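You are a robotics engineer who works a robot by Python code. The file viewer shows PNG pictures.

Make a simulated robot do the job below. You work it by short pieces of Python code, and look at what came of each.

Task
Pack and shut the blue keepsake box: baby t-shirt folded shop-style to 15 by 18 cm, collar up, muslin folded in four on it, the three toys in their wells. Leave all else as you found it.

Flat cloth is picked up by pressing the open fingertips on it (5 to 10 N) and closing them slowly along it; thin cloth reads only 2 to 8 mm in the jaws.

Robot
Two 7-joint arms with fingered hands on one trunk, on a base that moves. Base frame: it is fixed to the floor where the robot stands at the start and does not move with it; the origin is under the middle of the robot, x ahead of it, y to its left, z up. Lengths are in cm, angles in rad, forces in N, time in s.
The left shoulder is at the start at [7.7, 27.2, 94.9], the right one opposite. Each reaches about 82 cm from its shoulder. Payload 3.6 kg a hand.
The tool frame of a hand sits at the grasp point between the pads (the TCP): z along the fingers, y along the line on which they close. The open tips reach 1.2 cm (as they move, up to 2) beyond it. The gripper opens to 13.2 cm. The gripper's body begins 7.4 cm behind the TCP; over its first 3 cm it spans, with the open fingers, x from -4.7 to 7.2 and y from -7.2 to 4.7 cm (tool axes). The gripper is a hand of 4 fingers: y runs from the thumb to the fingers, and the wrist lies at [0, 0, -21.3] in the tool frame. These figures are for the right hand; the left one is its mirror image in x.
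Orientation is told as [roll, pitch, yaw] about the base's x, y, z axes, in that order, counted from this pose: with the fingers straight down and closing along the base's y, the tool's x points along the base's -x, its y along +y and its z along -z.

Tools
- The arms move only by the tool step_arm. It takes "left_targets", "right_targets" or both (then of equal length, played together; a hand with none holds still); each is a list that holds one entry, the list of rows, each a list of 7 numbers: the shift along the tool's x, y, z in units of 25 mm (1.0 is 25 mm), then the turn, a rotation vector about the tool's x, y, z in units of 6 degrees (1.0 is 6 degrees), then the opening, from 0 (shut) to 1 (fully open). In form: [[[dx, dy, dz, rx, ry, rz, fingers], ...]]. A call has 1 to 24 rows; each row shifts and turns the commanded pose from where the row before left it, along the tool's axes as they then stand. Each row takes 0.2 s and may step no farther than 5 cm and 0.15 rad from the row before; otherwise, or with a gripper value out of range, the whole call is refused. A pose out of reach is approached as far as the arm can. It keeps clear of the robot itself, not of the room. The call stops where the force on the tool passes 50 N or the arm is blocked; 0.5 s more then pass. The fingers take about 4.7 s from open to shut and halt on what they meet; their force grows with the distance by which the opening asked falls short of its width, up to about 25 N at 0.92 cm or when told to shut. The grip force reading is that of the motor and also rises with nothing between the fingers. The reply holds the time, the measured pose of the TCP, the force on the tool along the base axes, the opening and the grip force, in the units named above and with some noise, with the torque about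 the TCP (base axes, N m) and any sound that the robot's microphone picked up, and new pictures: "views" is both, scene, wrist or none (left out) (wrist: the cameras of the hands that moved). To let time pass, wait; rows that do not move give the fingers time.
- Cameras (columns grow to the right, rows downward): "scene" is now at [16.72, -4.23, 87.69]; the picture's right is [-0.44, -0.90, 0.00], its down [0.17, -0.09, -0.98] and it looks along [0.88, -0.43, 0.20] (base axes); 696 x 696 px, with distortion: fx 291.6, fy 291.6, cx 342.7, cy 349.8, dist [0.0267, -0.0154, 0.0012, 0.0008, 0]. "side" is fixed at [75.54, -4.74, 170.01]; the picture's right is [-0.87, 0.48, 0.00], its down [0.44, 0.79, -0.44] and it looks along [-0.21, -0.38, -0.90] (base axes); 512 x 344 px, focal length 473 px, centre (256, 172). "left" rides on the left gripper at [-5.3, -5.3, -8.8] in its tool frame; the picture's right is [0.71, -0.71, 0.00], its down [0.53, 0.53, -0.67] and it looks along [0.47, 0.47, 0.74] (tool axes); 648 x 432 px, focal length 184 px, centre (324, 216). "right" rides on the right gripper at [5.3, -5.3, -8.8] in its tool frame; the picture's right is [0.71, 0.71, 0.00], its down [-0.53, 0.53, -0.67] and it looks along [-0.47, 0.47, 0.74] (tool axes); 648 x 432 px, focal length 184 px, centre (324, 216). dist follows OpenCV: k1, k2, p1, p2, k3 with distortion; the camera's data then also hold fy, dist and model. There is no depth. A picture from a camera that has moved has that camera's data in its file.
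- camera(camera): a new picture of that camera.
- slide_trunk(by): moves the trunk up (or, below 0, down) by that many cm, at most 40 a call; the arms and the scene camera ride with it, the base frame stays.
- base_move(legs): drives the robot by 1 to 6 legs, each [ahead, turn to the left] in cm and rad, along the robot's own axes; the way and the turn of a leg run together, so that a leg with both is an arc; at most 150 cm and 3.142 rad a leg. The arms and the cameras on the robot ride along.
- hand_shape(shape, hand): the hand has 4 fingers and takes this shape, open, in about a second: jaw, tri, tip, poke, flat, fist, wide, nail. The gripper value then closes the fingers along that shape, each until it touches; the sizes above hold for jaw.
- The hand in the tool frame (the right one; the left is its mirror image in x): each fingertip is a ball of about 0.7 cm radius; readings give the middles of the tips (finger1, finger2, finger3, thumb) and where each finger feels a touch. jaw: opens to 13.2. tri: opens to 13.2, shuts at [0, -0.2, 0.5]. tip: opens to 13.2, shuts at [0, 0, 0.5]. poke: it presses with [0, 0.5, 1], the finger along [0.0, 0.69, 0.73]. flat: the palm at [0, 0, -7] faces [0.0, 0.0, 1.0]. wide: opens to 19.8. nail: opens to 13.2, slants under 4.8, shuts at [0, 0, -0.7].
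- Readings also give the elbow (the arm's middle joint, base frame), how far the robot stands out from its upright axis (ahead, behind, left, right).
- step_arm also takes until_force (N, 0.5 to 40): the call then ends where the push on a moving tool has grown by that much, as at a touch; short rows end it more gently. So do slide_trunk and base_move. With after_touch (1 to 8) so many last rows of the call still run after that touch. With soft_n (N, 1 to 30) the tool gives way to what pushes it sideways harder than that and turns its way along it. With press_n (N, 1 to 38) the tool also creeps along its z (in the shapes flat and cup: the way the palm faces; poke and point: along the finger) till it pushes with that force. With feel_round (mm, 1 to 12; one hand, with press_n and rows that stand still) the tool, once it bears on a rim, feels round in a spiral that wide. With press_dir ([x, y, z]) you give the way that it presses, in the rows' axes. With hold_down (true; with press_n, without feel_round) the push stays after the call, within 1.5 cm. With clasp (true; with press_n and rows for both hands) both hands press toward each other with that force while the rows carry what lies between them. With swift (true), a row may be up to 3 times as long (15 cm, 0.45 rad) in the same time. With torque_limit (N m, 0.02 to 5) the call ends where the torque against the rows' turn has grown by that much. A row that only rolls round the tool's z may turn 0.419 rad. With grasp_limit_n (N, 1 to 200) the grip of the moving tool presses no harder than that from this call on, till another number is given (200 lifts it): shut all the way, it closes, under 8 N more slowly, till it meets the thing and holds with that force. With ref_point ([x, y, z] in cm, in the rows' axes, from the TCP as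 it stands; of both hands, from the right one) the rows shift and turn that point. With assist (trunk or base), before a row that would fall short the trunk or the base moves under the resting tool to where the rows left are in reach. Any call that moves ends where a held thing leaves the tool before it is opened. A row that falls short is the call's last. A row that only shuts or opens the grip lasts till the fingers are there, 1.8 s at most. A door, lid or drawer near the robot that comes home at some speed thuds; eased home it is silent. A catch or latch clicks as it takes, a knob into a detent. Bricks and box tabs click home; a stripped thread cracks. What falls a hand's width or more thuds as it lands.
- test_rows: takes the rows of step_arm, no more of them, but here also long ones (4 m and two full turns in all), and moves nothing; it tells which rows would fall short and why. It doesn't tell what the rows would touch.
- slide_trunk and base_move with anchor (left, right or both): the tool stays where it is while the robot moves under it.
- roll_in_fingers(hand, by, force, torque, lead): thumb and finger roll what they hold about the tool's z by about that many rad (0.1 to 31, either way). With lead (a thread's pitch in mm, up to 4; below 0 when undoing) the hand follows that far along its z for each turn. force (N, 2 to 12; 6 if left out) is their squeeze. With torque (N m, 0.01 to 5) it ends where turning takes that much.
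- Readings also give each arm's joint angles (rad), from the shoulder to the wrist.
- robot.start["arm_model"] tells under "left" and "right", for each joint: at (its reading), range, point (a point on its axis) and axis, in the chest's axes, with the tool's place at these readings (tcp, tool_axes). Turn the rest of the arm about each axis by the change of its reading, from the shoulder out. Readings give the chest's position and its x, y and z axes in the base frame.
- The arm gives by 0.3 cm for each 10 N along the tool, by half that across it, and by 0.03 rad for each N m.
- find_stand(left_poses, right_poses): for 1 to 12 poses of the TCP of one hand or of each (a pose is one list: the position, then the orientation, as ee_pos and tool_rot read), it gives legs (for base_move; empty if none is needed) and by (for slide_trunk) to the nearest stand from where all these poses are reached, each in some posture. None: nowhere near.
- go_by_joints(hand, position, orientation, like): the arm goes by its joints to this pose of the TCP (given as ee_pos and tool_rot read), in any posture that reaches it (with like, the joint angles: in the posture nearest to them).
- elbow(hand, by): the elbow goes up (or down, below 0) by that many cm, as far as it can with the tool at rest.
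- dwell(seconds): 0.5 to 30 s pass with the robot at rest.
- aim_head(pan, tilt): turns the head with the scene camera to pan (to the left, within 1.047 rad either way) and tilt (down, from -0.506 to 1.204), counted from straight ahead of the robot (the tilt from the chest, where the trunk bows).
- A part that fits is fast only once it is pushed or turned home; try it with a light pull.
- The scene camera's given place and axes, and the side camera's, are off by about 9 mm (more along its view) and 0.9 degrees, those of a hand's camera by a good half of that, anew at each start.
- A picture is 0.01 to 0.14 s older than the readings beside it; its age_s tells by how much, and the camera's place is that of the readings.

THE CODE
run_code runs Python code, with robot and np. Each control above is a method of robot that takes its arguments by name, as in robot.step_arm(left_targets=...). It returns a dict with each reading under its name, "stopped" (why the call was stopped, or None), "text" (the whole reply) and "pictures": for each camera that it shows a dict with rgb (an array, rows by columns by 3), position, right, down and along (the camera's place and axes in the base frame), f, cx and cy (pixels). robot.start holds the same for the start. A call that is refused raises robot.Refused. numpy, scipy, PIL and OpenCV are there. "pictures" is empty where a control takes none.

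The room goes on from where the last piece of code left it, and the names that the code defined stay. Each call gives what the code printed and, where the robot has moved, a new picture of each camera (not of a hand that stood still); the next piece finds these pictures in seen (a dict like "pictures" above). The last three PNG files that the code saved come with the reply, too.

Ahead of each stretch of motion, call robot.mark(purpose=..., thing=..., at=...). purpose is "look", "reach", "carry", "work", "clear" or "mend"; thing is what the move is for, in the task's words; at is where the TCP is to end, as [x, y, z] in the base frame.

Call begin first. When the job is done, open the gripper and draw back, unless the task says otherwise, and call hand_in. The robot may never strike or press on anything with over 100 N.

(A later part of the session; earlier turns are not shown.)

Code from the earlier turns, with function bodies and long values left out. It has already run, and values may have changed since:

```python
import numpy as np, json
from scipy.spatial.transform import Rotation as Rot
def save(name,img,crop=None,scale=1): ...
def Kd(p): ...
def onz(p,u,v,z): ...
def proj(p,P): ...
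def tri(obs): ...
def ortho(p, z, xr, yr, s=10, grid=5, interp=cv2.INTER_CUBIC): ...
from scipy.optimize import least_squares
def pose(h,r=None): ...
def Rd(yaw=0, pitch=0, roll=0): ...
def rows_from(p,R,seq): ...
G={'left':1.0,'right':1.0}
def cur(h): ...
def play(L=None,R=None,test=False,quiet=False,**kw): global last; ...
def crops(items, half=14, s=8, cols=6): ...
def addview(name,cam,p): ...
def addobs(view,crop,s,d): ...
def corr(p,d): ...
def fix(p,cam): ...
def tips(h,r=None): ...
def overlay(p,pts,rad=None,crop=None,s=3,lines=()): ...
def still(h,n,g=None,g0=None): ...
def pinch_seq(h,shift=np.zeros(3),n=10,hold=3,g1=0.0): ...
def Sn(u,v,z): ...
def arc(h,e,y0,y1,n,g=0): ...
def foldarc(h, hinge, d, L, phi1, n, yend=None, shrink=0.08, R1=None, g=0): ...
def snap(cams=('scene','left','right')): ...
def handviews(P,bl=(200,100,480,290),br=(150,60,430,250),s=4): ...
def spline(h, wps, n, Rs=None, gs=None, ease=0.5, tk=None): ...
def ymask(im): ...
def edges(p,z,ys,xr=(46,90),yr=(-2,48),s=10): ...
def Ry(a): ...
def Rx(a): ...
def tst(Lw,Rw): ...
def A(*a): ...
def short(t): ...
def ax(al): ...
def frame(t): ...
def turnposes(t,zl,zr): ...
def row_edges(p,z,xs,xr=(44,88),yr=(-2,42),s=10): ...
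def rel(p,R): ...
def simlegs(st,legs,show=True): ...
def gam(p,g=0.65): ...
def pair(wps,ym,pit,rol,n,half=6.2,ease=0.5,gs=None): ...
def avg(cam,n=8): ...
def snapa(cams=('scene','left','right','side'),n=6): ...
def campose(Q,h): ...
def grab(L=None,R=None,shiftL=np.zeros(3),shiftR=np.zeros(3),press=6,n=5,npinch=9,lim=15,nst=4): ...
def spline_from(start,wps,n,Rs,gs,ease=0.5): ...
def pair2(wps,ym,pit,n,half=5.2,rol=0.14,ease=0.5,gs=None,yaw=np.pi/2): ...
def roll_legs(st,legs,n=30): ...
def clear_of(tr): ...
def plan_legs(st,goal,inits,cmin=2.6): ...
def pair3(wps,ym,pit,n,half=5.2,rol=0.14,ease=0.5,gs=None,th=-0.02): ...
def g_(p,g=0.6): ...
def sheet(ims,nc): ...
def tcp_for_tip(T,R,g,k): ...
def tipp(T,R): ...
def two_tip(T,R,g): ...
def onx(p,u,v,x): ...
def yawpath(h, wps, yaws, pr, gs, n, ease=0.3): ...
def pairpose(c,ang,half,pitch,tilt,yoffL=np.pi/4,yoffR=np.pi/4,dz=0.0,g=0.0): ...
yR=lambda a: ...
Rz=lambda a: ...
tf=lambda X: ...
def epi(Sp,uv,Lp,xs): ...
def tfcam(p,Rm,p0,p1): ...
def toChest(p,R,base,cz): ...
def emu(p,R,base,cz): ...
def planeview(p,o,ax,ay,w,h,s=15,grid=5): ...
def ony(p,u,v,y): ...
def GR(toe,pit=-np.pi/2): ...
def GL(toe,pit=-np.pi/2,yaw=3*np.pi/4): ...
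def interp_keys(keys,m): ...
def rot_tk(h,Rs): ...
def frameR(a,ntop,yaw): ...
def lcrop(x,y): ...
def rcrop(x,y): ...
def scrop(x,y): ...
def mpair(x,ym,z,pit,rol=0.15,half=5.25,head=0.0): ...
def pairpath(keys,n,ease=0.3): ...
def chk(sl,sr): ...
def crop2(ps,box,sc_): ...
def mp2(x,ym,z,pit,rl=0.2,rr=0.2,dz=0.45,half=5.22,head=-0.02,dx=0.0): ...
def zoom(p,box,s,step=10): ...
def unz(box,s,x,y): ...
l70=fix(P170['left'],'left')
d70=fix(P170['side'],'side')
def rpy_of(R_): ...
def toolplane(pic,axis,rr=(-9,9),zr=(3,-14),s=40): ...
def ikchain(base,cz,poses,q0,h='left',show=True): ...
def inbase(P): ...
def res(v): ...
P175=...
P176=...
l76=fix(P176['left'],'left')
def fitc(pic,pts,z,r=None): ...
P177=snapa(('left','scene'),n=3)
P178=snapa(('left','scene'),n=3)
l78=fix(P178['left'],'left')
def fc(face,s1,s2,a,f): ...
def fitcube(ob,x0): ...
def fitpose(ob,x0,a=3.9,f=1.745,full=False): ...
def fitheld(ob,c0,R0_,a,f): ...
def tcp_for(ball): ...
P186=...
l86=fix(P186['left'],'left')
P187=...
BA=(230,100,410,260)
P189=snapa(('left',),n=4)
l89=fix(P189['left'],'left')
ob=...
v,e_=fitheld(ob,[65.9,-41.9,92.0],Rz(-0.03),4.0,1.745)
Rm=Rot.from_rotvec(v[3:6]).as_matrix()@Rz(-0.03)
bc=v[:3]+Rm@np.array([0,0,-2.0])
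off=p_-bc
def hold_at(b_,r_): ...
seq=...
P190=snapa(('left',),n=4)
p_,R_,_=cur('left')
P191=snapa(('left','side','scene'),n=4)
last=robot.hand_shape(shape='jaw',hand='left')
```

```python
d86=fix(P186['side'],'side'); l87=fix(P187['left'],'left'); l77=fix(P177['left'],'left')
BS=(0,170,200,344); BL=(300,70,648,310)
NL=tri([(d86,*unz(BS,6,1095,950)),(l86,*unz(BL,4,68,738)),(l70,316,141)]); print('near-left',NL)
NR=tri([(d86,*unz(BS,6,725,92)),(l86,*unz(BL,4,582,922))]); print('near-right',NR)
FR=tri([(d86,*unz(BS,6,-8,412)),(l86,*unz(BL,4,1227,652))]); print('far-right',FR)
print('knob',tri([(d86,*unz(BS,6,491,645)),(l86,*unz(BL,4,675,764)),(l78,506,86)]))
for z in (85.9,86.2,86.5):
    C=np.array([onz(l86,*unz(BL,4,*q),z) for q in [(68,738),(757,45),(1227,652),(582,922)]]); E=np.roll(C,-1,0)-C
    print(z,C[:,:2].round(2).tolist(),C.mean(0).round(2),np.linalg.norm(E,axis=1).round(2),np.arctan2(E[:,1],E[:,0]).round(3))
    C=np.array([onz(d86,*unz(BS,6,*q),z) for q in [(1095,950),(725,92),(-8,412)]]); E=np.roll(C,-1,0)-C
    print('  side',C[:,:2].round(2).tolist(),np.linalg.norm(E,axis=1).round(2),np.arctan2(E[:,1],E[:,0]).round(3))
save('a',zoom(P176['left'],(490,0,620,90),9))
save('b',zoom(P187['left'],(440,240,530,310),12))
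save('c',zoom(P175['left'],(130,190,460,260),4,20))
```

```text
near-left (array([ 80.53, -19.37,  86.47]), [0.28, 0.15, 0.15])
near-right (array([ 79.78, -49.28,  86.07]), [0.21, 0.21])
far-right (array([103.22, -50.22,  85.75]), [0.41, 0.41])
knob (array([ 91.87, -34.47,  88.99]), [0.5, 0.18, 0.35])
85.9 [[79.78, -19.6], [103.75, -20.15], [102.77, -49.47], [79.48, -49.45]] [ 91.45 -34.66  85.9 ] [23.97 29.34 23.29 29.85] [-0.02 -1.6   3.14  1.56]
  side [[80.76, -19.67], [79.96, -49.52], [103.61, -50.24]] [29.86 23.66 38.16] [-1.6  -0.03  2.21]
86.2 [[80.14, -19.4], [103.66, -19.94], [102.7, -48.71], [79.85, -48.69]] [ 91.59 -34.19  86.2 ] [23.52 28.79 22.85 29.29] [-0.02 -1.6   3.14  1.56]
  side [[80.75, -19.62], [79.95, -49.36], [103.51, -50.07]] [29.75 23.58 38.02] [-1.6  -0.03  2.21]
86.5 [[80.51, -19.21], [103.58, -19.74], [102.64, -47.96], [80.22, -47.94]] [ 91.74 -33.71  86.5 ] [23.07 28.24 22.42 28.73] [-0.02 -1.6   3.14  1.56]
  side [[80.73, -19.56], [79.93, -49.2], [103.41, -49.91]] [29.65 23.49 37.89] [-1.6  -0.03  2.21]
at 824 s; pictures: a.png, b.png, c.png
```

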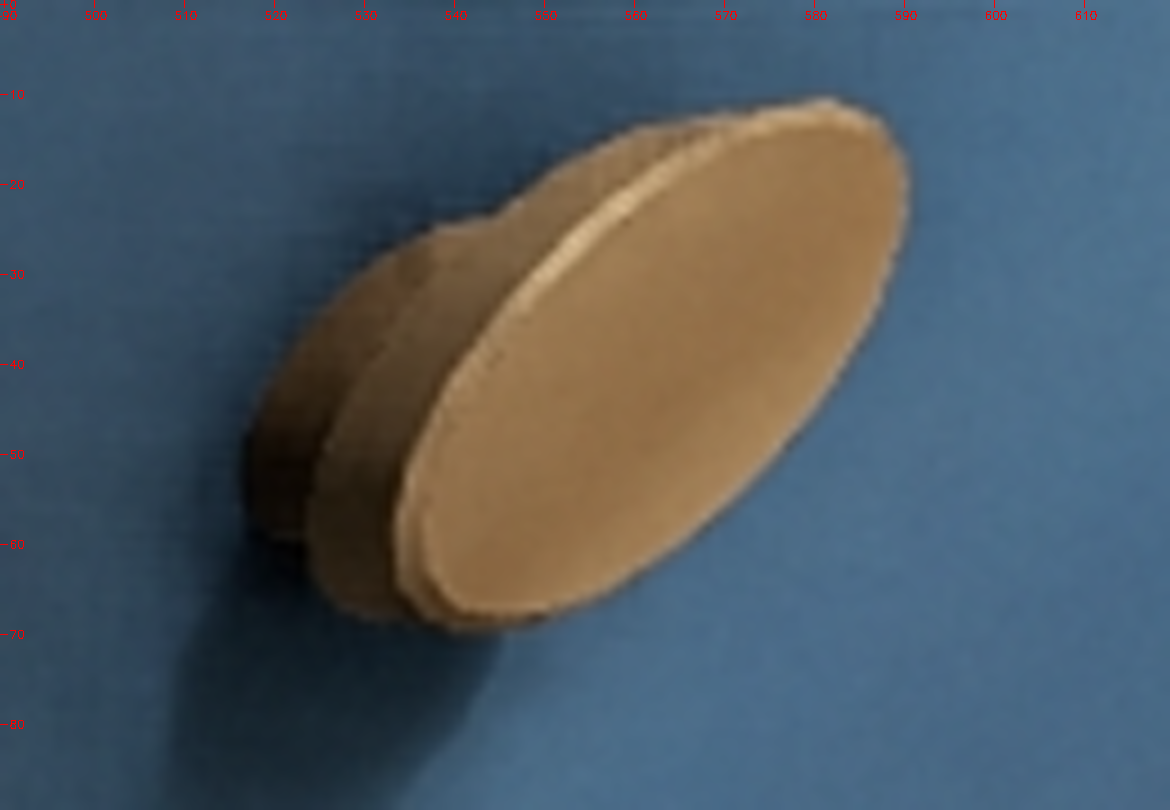

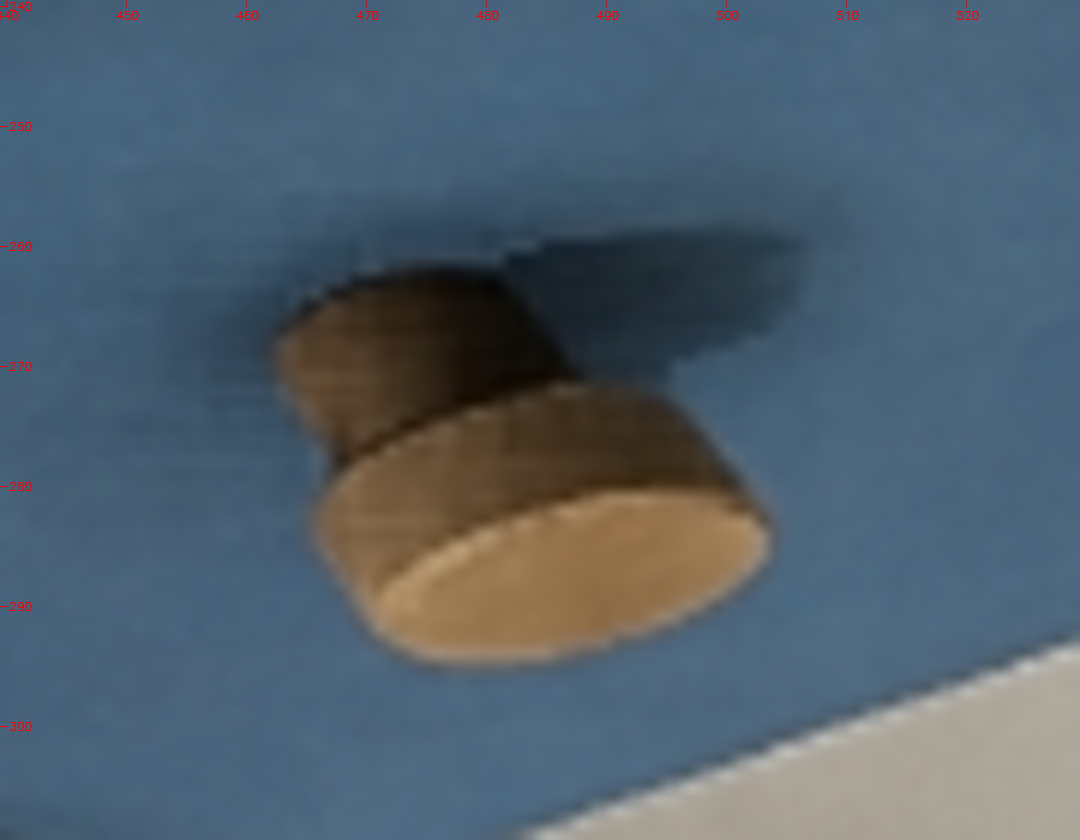

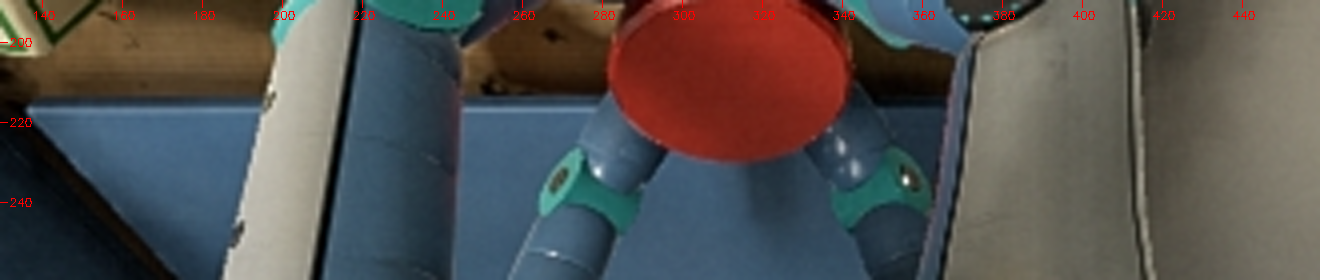

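```python
Rk=Rd(3*np.pi/4,0,0)
sl=spline('left',[[78,-37.5,100.3],[89.5,-35.2,98],[91.9,-34.6,93.0]],18,Rs=[Rd(1.9,0,0),Rd(2.28,0,0),Rk],gs=[0.75,0.47,0.42],tk=[6,13,18],ease=0.35)
rw=np.array(rows_from(*pose('left'),sl)); print((np.linalg.norm(rw[:,:3],axis=1)*2.5).round(1))
t_=short(tst(sl[:-1]+[(np.array([91.9,-34.6,89.5]),Rk,0.42)],None)); print(t_)
if 'every row' in t_:
    play(sl,None)
    P193=snapa(('left','side','scene'),n=4)
    save('a',zoom(P193['left'],(240,110,390,250),7))
    save('b',P193['side'],crop=(100,100,360,344),scale=4)
```

```text
[1.2 1.4 1.5 1.7 1.8 1.9 2.  2.3 2.4 2.3 2.  1.5 1.1 1.1 1.1 1.1 1.  0.9]
every row is in reach
t 828.3 stopped None base [16.33, -35.49, -0.846] chest [16.71, -35.89, 113.7]
  left [91.94, -34.56, 92.98] [0.0, 0.0, 2.356] F [0.1, -0.3, -0.1] w 5.56 gf 0.0 q [0.962, 1.299, -0.773, 1.131, 1.471, -1.634, -1.497]
  > left joints allow a turn about the tool's z of: [1.396, -4.538]
  > stops so far: 1
at 828 s; pictures: scene, left, side, a.png, b.png
```

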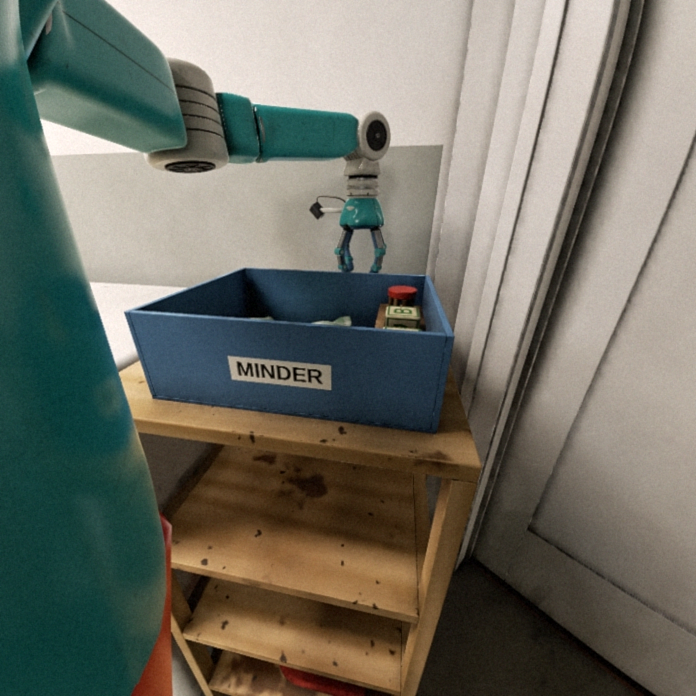

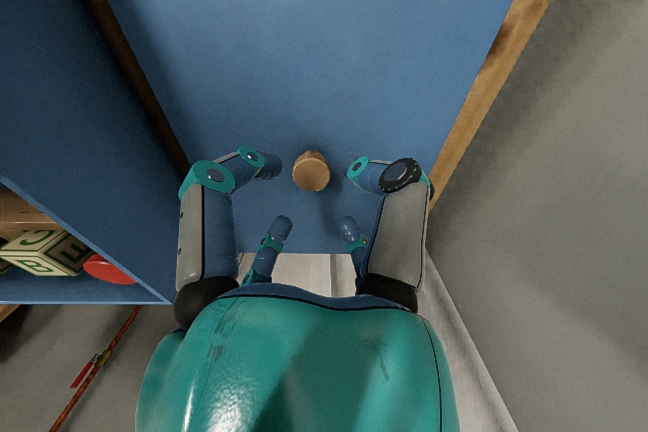

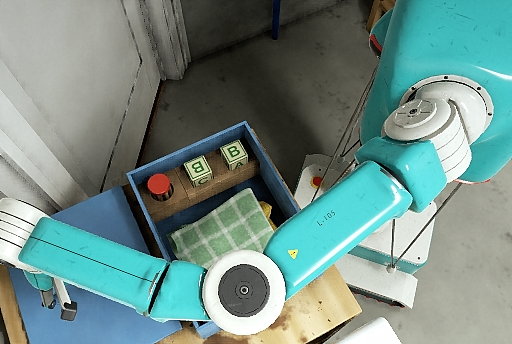

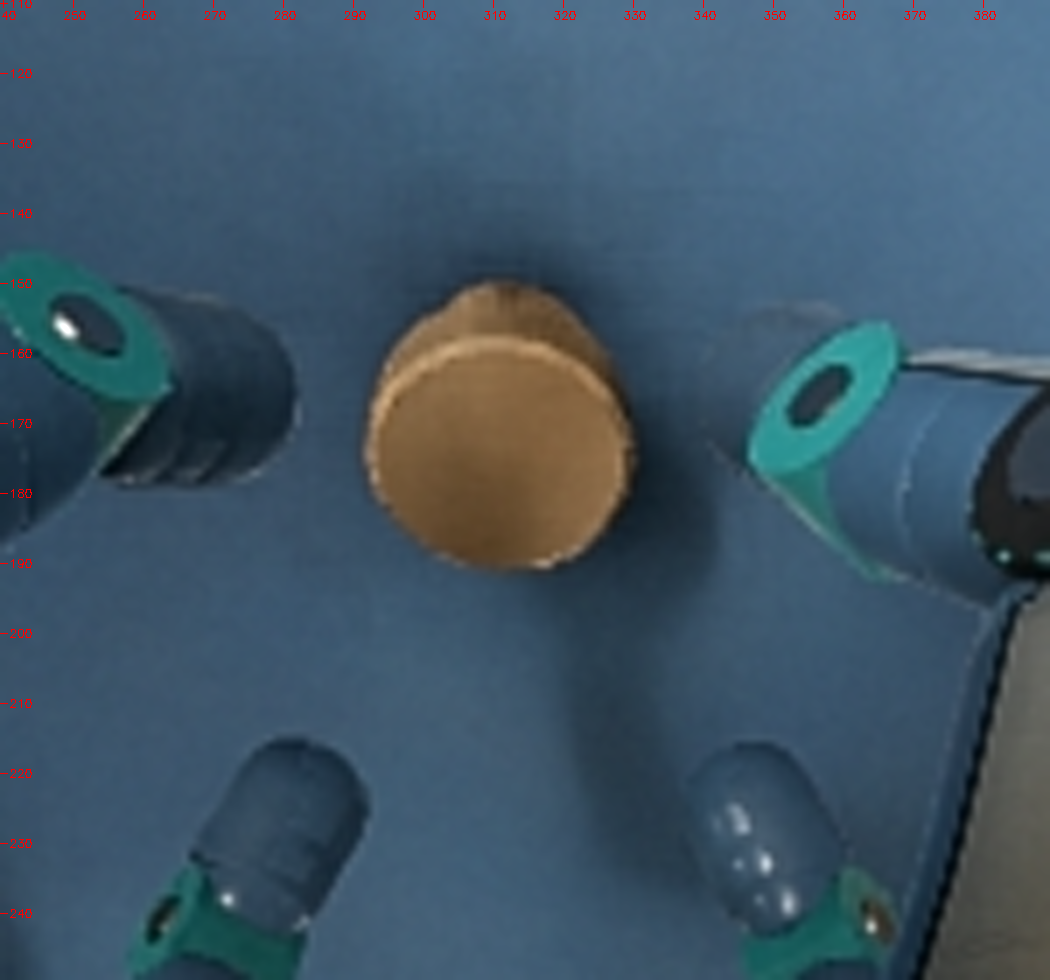

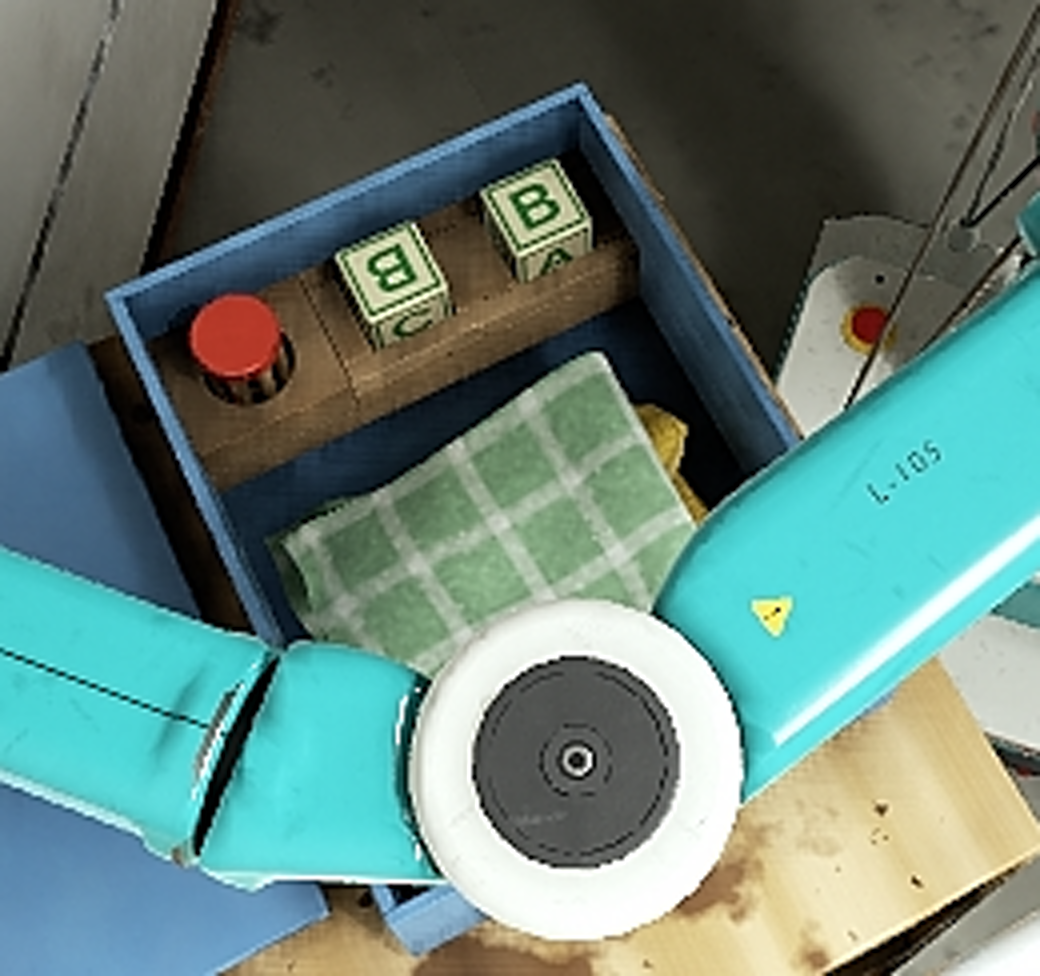

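```python
l93=fix(P193['left'],'left'); d93=fix(P193['side'],'side')
BA=(240,110,390,250); BK=(490,0,620,90); BM=(440,240,530,310)
obs=[(l93,[unz(BA,7,*q) for q in [(364,460),(385,520),(440,560),(505,572),(570,560),(617,518),(636,460),(500,338),(430,352),(570,352)]],'top'),
     (l76,[unz(BK,9,*q) for q in [(830,97),(908,185),(840,370),(700,530),(560,612),(470,632),(393,530),(460,365),(600,200)]],'top'),
     (l87,[unz(BM,12,*q) for q in [(770,535),(650,630),(480,666),(368,615),(500,520),(640,487)]],'top'),
     (l76,[unz(BK,9,*q) for q in [(305,530),(340,410),(500,215),(640,125)]],'low'),
     (l87,[unz(BM,12,*q) for q in [(315,520),(400,425),(560,378),(660,392)]],'low'),
     (l76,[unz(BK,9,*q) for q in [(243,460),(290,345),(400,248)]],'foot'),
     (l87,[unz(BM,12,*q) for q in [(275,350),(350,280),(450,262),(500,275)]],'foot'),
     (l93,[unz(BA,7,*q) for q in [(500,278),(465,290),(540,288)]],'foot')]
def res(v):
    cx,cy,r,zt,zl,zf,rn=v; o=[]
    for pic,pts,kind in obs:
        z={'top':zt,'low':zl,'foot':zf}[kind]
        for u_,v_ in pts:
            P=onz(pic,u_,v_,z); o.append((np.hypot(P[0]-cx,P[1]-cy)-(rn if kind=='foot' else r))*(2 if pic is l93 else 1))
    return o
s_=least_squares(res,[91.9,-34.6,1.6,89,88,86.1,1.1]); print(s_.x.round(2),np.abs(s_.fun).max().round(2),np.std(s_.fun).round(3))
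for z in (88.8,89.0,89.2): print(z,fitc(l93,obs[0][1],z)[0])
save('a',np.hstack([ortho(d70,89,(50,82),(-48,-12),16),ortho(d86,89,(50,82),(-48,-12),16),ortho(d93,89,(50,82),(-48,-12),16)]))
save('b',zoom(P178['left'],(90,0,380,130),5))
```

```text
[ 91.69 -34.57   1.62  88.99  87.9   86.24   1.02] 0.33 0.173
88.8 [ 91.59 -34.79   1.64]
89.0 [ 91.61 -34.67   1.62]
89.2 [ 91.62 -34.56   1.6 ]
at 828 s; pictures: a.png, b.png
```

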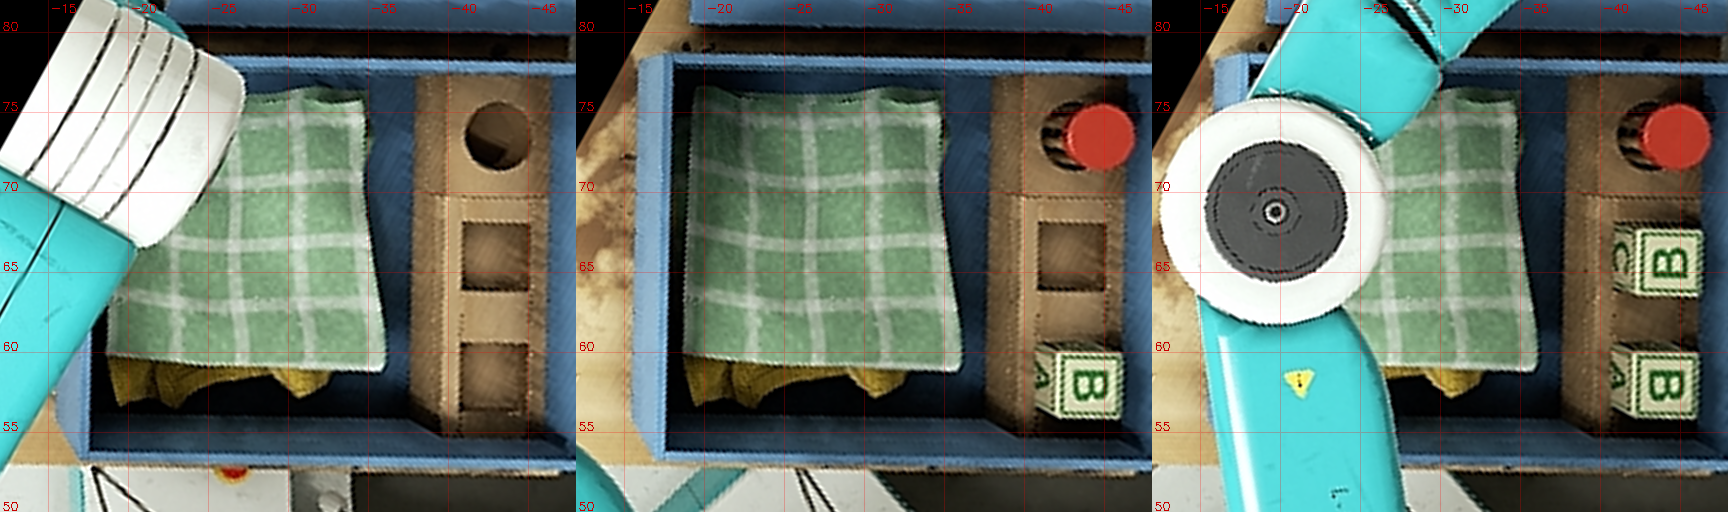

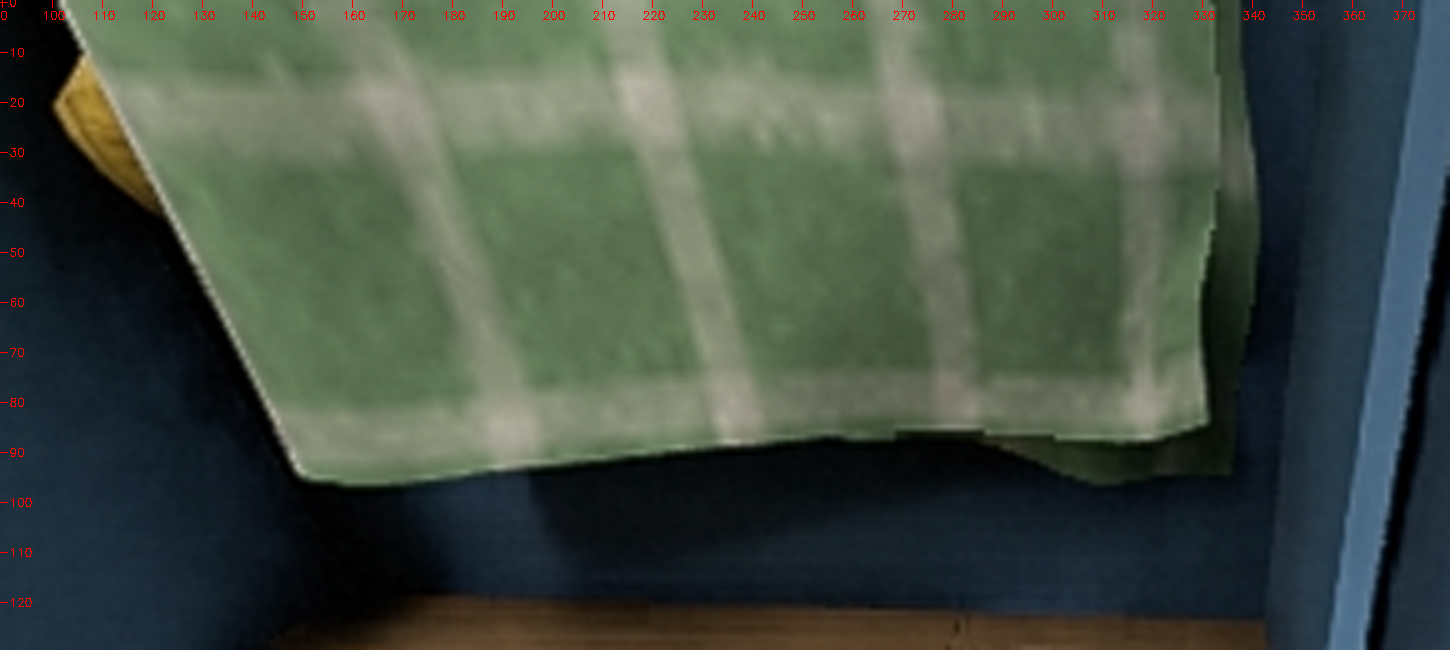

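```python
pg=np.array([91.63,-34.62,88.62])
sl=spline('left',[pg+[0.03,0,1.4],pg,pg+[0,0,0.0001],pg],10,Rs=[Rk]*4,gs=[0.37,0.33,0.24,0.0],tk=[3,6,7.5,10],ease=0.0)
sl=sl+[(pg,Rk,0.0)]*3
play(sl,None,grasp_limit_n=18); print(last['left_fingertips'])
P194=snapa(('left','side'),n=4)
save('a',zoom(P194['left'],(240,130,390,270),7))
pL0,RL0=pose('left')
```

```text
t 832.4 stopped None base [16.33, -35.48, -0.846] chest [16.76, -35.88, 113.69]
  left [91.61, -34.69, 88.57] [0.0, 0.0, 2.358] F [-0.2, 0.1, -0.3] w 3.48 gf 17.5 q [0.888, 1.264, -0.778, 1.136, 1.452, -1.552, -1.487]
  > left_mean force: [-0.69, -0.35, -0.16]
  > left_touch: [[-1.45, -0.14, 0.31], [-0.04, 1.55, 0.3], [1.69, 0.07, 0.26], [0.03, -1.6, 0.29]]
  > right_mean force: [0.73, 0.11, -0.91]
  > left joints allow a turn about the tool's z of: [1.396, -4.538]
  > stops so far: 1
[[-1.95, 0.06, 0.28], [0.08, 2.06, 0.29], [2.14, -0.06, 0.34], [-0.03, -1.97, 0.33]]
at 832 s; pictures: scene, left, side, a.png
```

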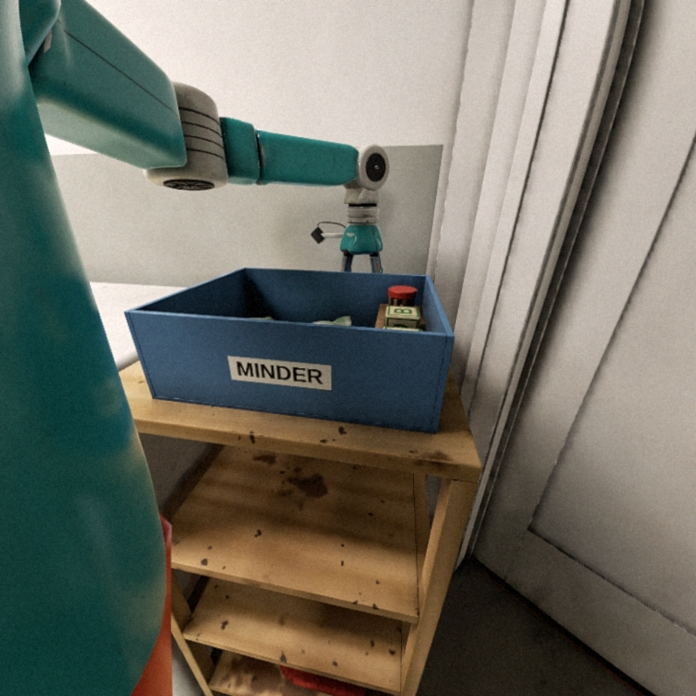

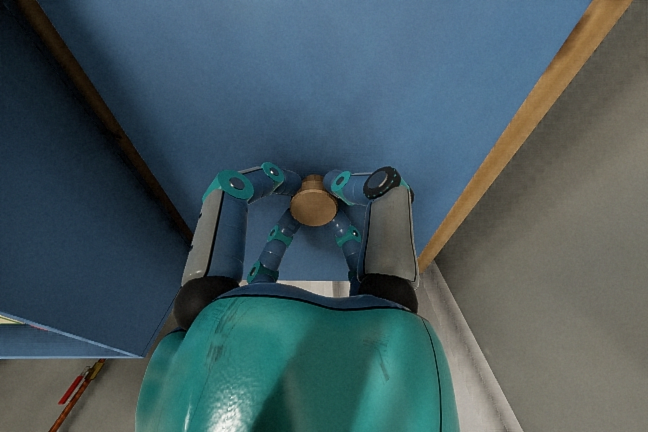

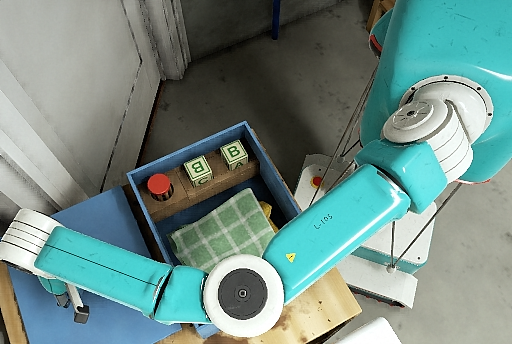

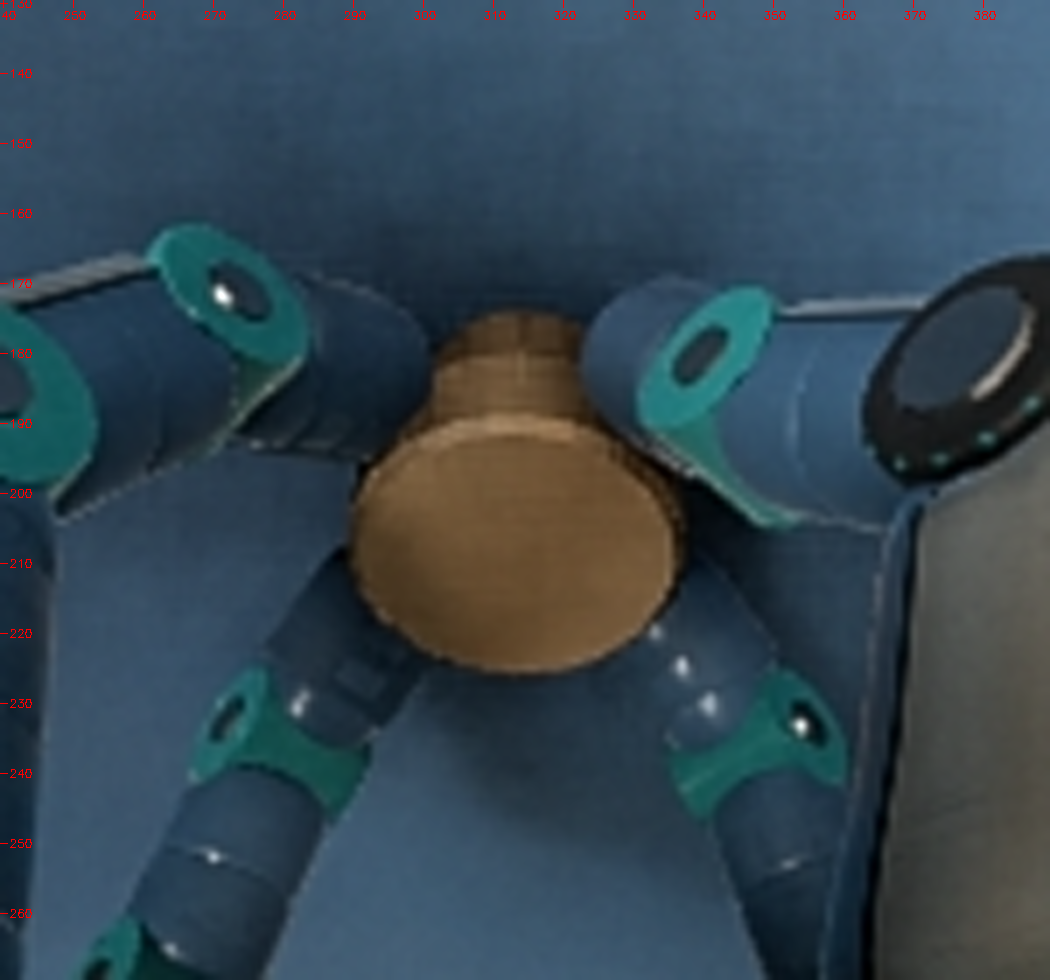

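```python
G['left']=0.0
robot.mark(purpose='carry',thing='lid of the keepsake box',at=[66.1,-30.8,97.8])
sl=[(pL0+[0,0,dz_],Rk,0.0) for dz_ in (0.3,0.9,1.7,2.5)]
play(sl,None); print(last['left_fingertips'],last['left_moment'] if 'left_moment' in last else [l for l in last['text'].split('\n') if l.startswith('left_mom')])
P195=snapa(('left','side'),n=4)
save('a',np.vstack([P194['left']['rgb'],P195['left']['rgb']]))
```

```text
t 833.5 stopped None base [16.33, -35.48, -0.846] chest [16.76, -35.89, 113.7]
  left [91.55, -34.68, 91.21] [0.0, 0.002, 2.356] F [-0.1, -0.2, -4.4] w 3.48 gf 18.1 q [0.92, 1.29, -0.763, 1.155, 1.463, -1.602, -1.48]
  > left_touch: [[-1.53, -0.14, 0.31], [-0.03, 1.61, 0.36], [1.62, 0.1, 0.23], [0.03, -1.58, 0.23]]
  > left joints allow a turn about the tool's z of: [1.396, -4.538]
  > stops so far: 1
[[-1.95, 0.06, 0.28], [0.08, 2.06, 0.29], [2.14, -0.06, 0.34], [-0.03, -1.97, 0.33]] [0.04, -0.02, -0.01]
at 834 s; pictures: scene, left, side, a.png
```

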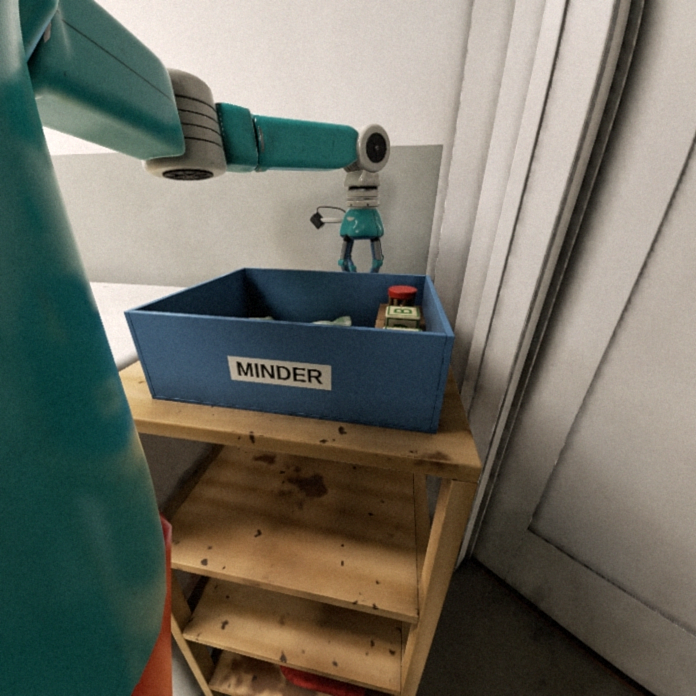

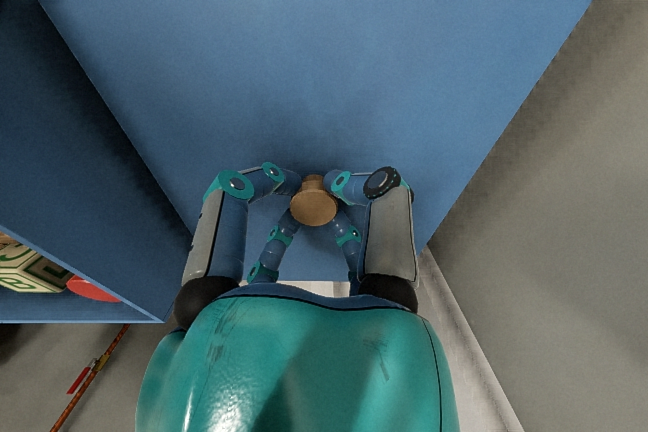

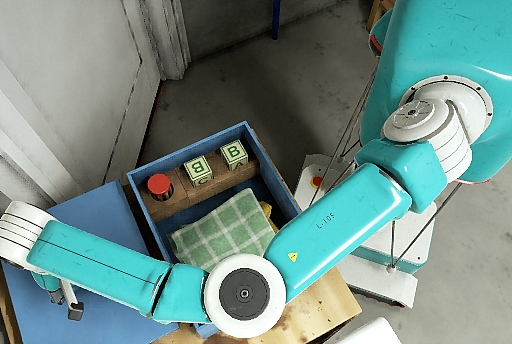

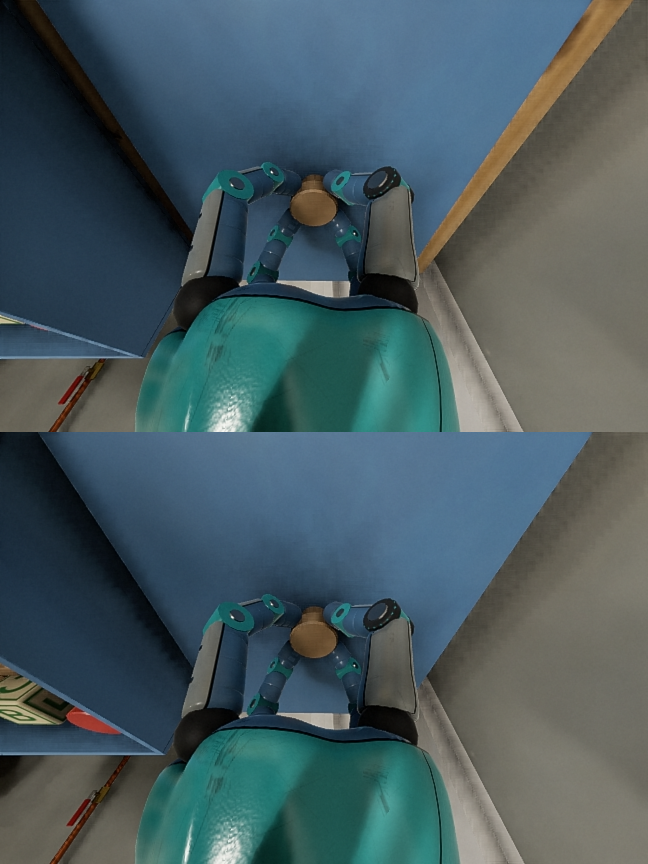

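```python
sl=spline('left',[[91.7,-34.68,96.0],[91.2,-34.6,100.3],[86,-33.8,101.6],[72,-31.5,101.4],[66.2,-30.65,99.7]],24,Rs=[Rk]*5,tk=[3.5,7.5,11.5,18,24],ease=0.3)
rw=np.array(rows_from(*pose('left'),sl)); print((np.linalg.norm(rw[:,:3],axis=1)*2.5).round(1))
print(np.array([s_[0] for s_ in sl]).round(1)[4:12].tolist())
t_=short(tst(sl,None)); print(t_)
if 'every row' in t_:
    play(sl,None); print(last['left_elbow'])
    P196=snapa(('left','side','scene'),n=6)
    save('a',zoom(P196['scene'],(110,240,470,360),4,20))
    save('b',zoom(P196['side'],(100,90,360,344),4,20))
```

```text
[1.1 1.1 1.2 1.2 1.2 1.3 1.2 0.9 0.9 1.6 2.  2.  2.5 2.9 2.9 2.6 2.  1.4 1.3 1.1 1.  0.8 0.6 0.5]
[[91.7, -34.7, 96.9], [91.6, -34.7, 98.2], [91.4, -34.6, 99.4], [91.2, -34.6, 100.2], [90.5, -34.5, 100.8], [89.0, -34.3, 101.3], [87.1, -34.0, 101.5], [85.1, -33.7, 101.6]]
every row is in reach
t 838.8 stopped None base [16.33, -35.48, -0.846] chest [16.73, -35.87, 113.61]
  left [66.25, -30.63, 99.68] [-0.001, -0.003, 2.356] F [0.0, -0.1, -4.4] w 3.48 gf 18.0 q [0.733, 1.908, -0.6, 2.323, 1.883, -1.426, -0.778]
  > left_touch: [[-1.49, -0.15, 0.26], [-0.03, 1.56, 0.27], [1.73, 0.13, 0.3], [0.0, -1.56, 0.31]]
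  > left joints allow a turn about the tool's z of: [2.094, -3.665]
  > stops so far: 1
[63.6, -2.0, 124.49]
at 839 s; pictures: scene, left, side, a.png, b.png
```

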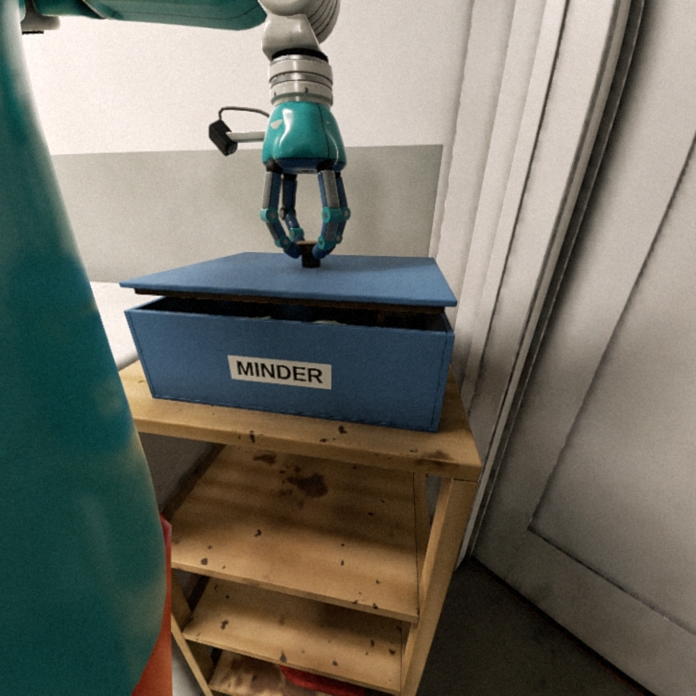

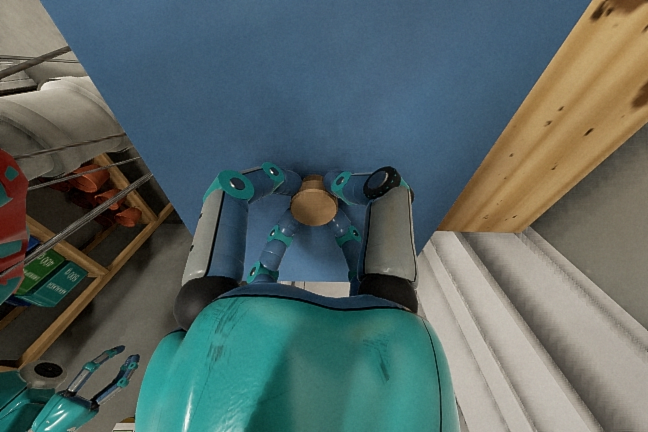

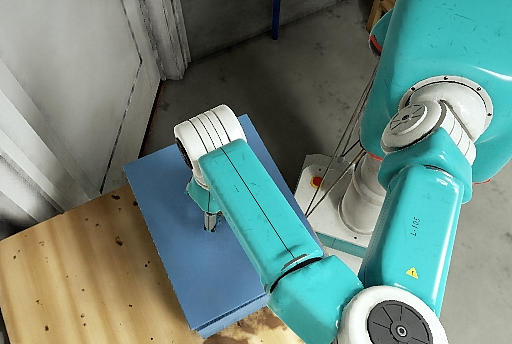

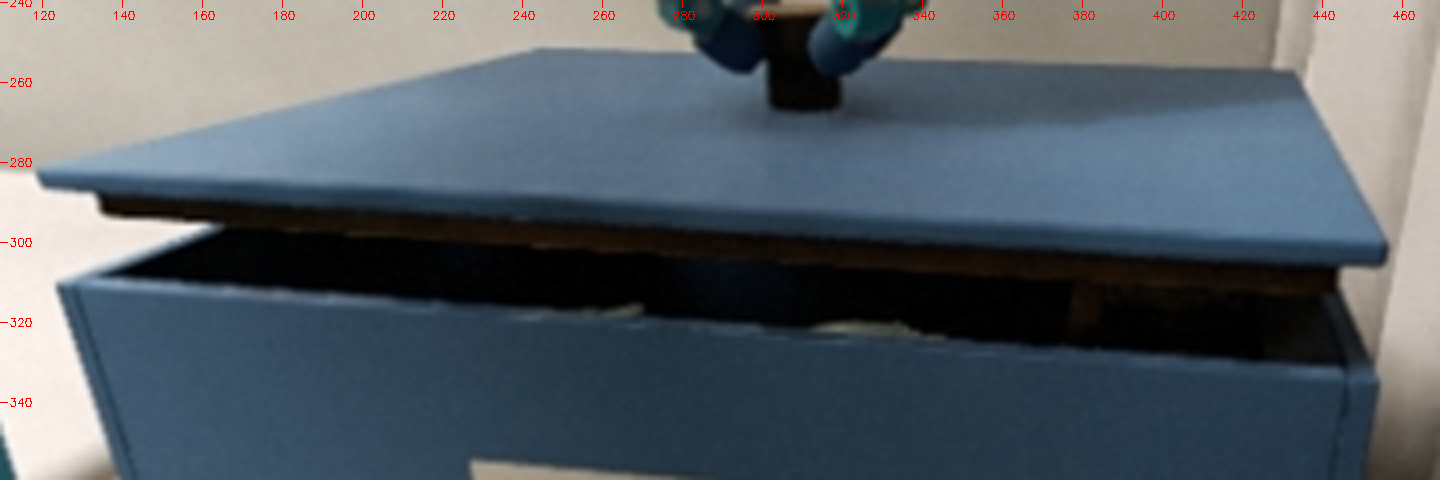

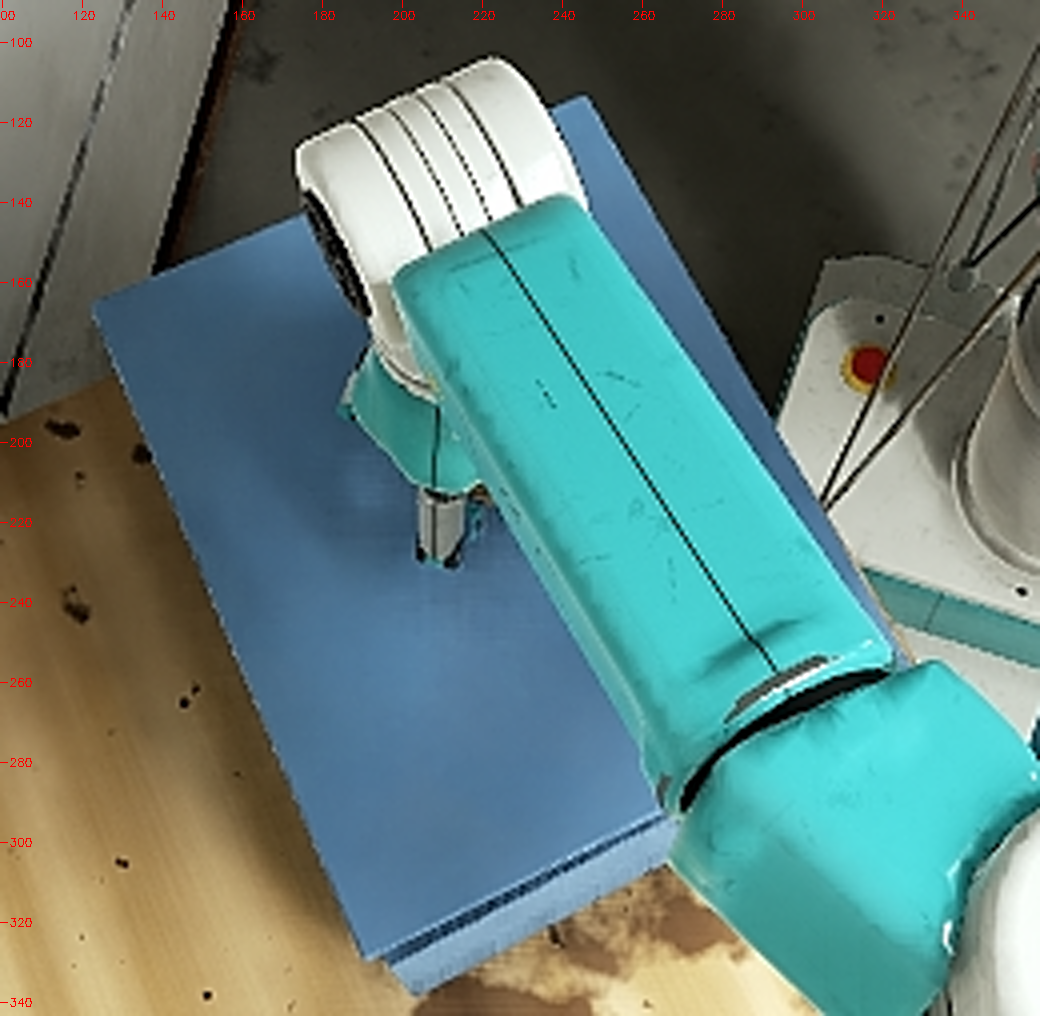

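```python
s96=fix(P196['scene'],'scene'); d96=fix(P196['side'],'side'); s93=fix(P193['scene'],'scene')
def tile(pic,cs,r=9,s=14):
    return np.hstack([zoom(pic,(int(c[0])-r,int(c[1])-r,int(c[0])+r,int(c[1])+r),s,5) for c in cs])
cl_s=[(119,282),(456,300),(433,257),(244,251)]; cb_s=[(125,311),(453,334),(429,275),(244,268)]
cl_d=[(246,113),(122,165),(191,329)]; cb_d=[(245,120),(126,173),(197,330),(330,260)]
a=np.vstack([tile(P196['scene'],cl_s),tile(P193['scene'],cb_s)])
b=np.vstack([tile(P196['side'],cl_d+[(197,330)]),tile(P186['side'],cb_d)])
save('a',a); save('b',b)
```

```text
at 839 s; pictures: a.png, b.png
```

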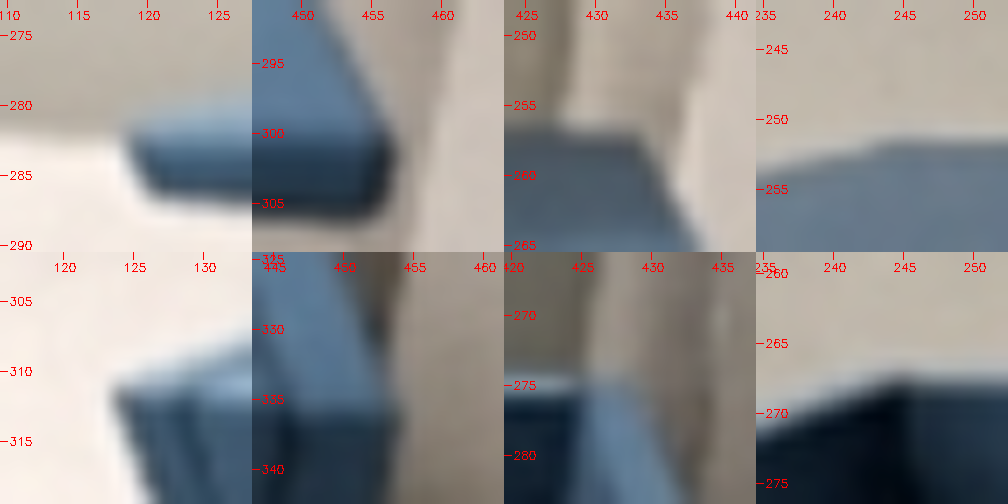

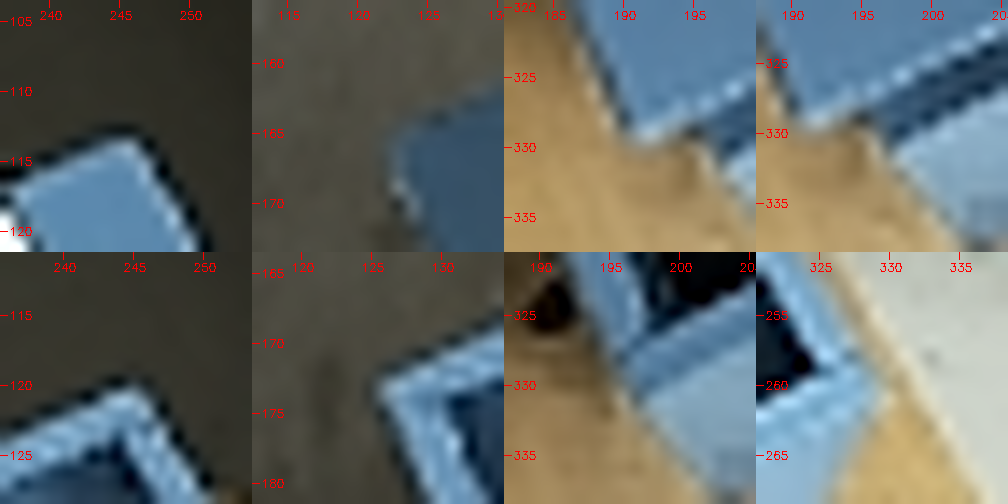

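```python
CN={'NL':(-1,1),'NR':(-1,-1),'FR':(1,-1),'FL':(1,1)}
lid_o=[(s96,'NL',(118.4,282.0)),(s96,'NR',(456.7,300.7)),(s96,'FR',(433.0,257.0)),(s96,'FL',(243.3,251.3)),(d96,'NR',(245.8,112.8)),(d96,'FR',(122.2,164.7)),(d96,'FL',(190.6,329.4))]
box_o=[(s93,'NL',(123.3,311.2)),(s93,'NR',(454.2,335.5)),(s93,'FR',(428.5,274.6)),(s93,'FL',(243.5,267.2)),(d86,'NR',(245.5,119.8)),(d86,'FR',(125.3,173.2)),(d86,'FL',(196.6,331.3))]
def rect(v,k,hx,hy): return v[:3]+Rot.from_rotvec([v[4],v[5],0]).as_matrix()@Rz(v[3])@np.array([CN[k][0]*hx,CN[k][1]*hy,0])
sb=least_squares(lambda v:np.concatenate([proj(p,rect(v,k,v[6],v[7]))[0]-uv for p,k,uv in box_o]),[66.3,-31.3,94.7,-0.025,0,0,11.75,14.9]); print('box',np.array2string(sb.x,precision=3),sb.fun.round(1))
rb=sb.fun
sl_=least_squares(lambda v:np.concatenate([proj(p,rect(v,k,v[6],v[7]))[0]-uv for p,k,uv in lid_o])-rb,[66.3,-31.3,97.3,-0.025,0,0,11.75,14.9]); print('lid',np.array2string(sl_.x,precision=3),sl_.fun.round(1))
print('diff',np.array2string(sl_.x-sb.x,precision=3))
print(s93['position'],s96['position'])
```

```text
box [ 66.325 -31.204  94.699  -0.023  -0.      0.001  11.868  14.946] [ 0.3  0.1  0.5 -0.2 -0.1  0.1  0.  -0.4  0.7  0.6  0.5  0.3 -0.1  0.4]
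lid [ 66.622 -31.175  97.212  -0.047  -0.007   0.007  11.728  14.984] [-0.1 -0.2  0.1  0.1  0.3 -0.4  0.8  0.2 -0.1  0.5  0.1  0.3  0.6  0.3]
diff [ 0.296  0.029  2.513 -0.024 -0.007  0.006 -0.139  0.038]
[ 31.74 -40.25 103.73] [ 31.76 -40.24 103.64]
at 839 s; pictures: none, as the robot has not moved
```

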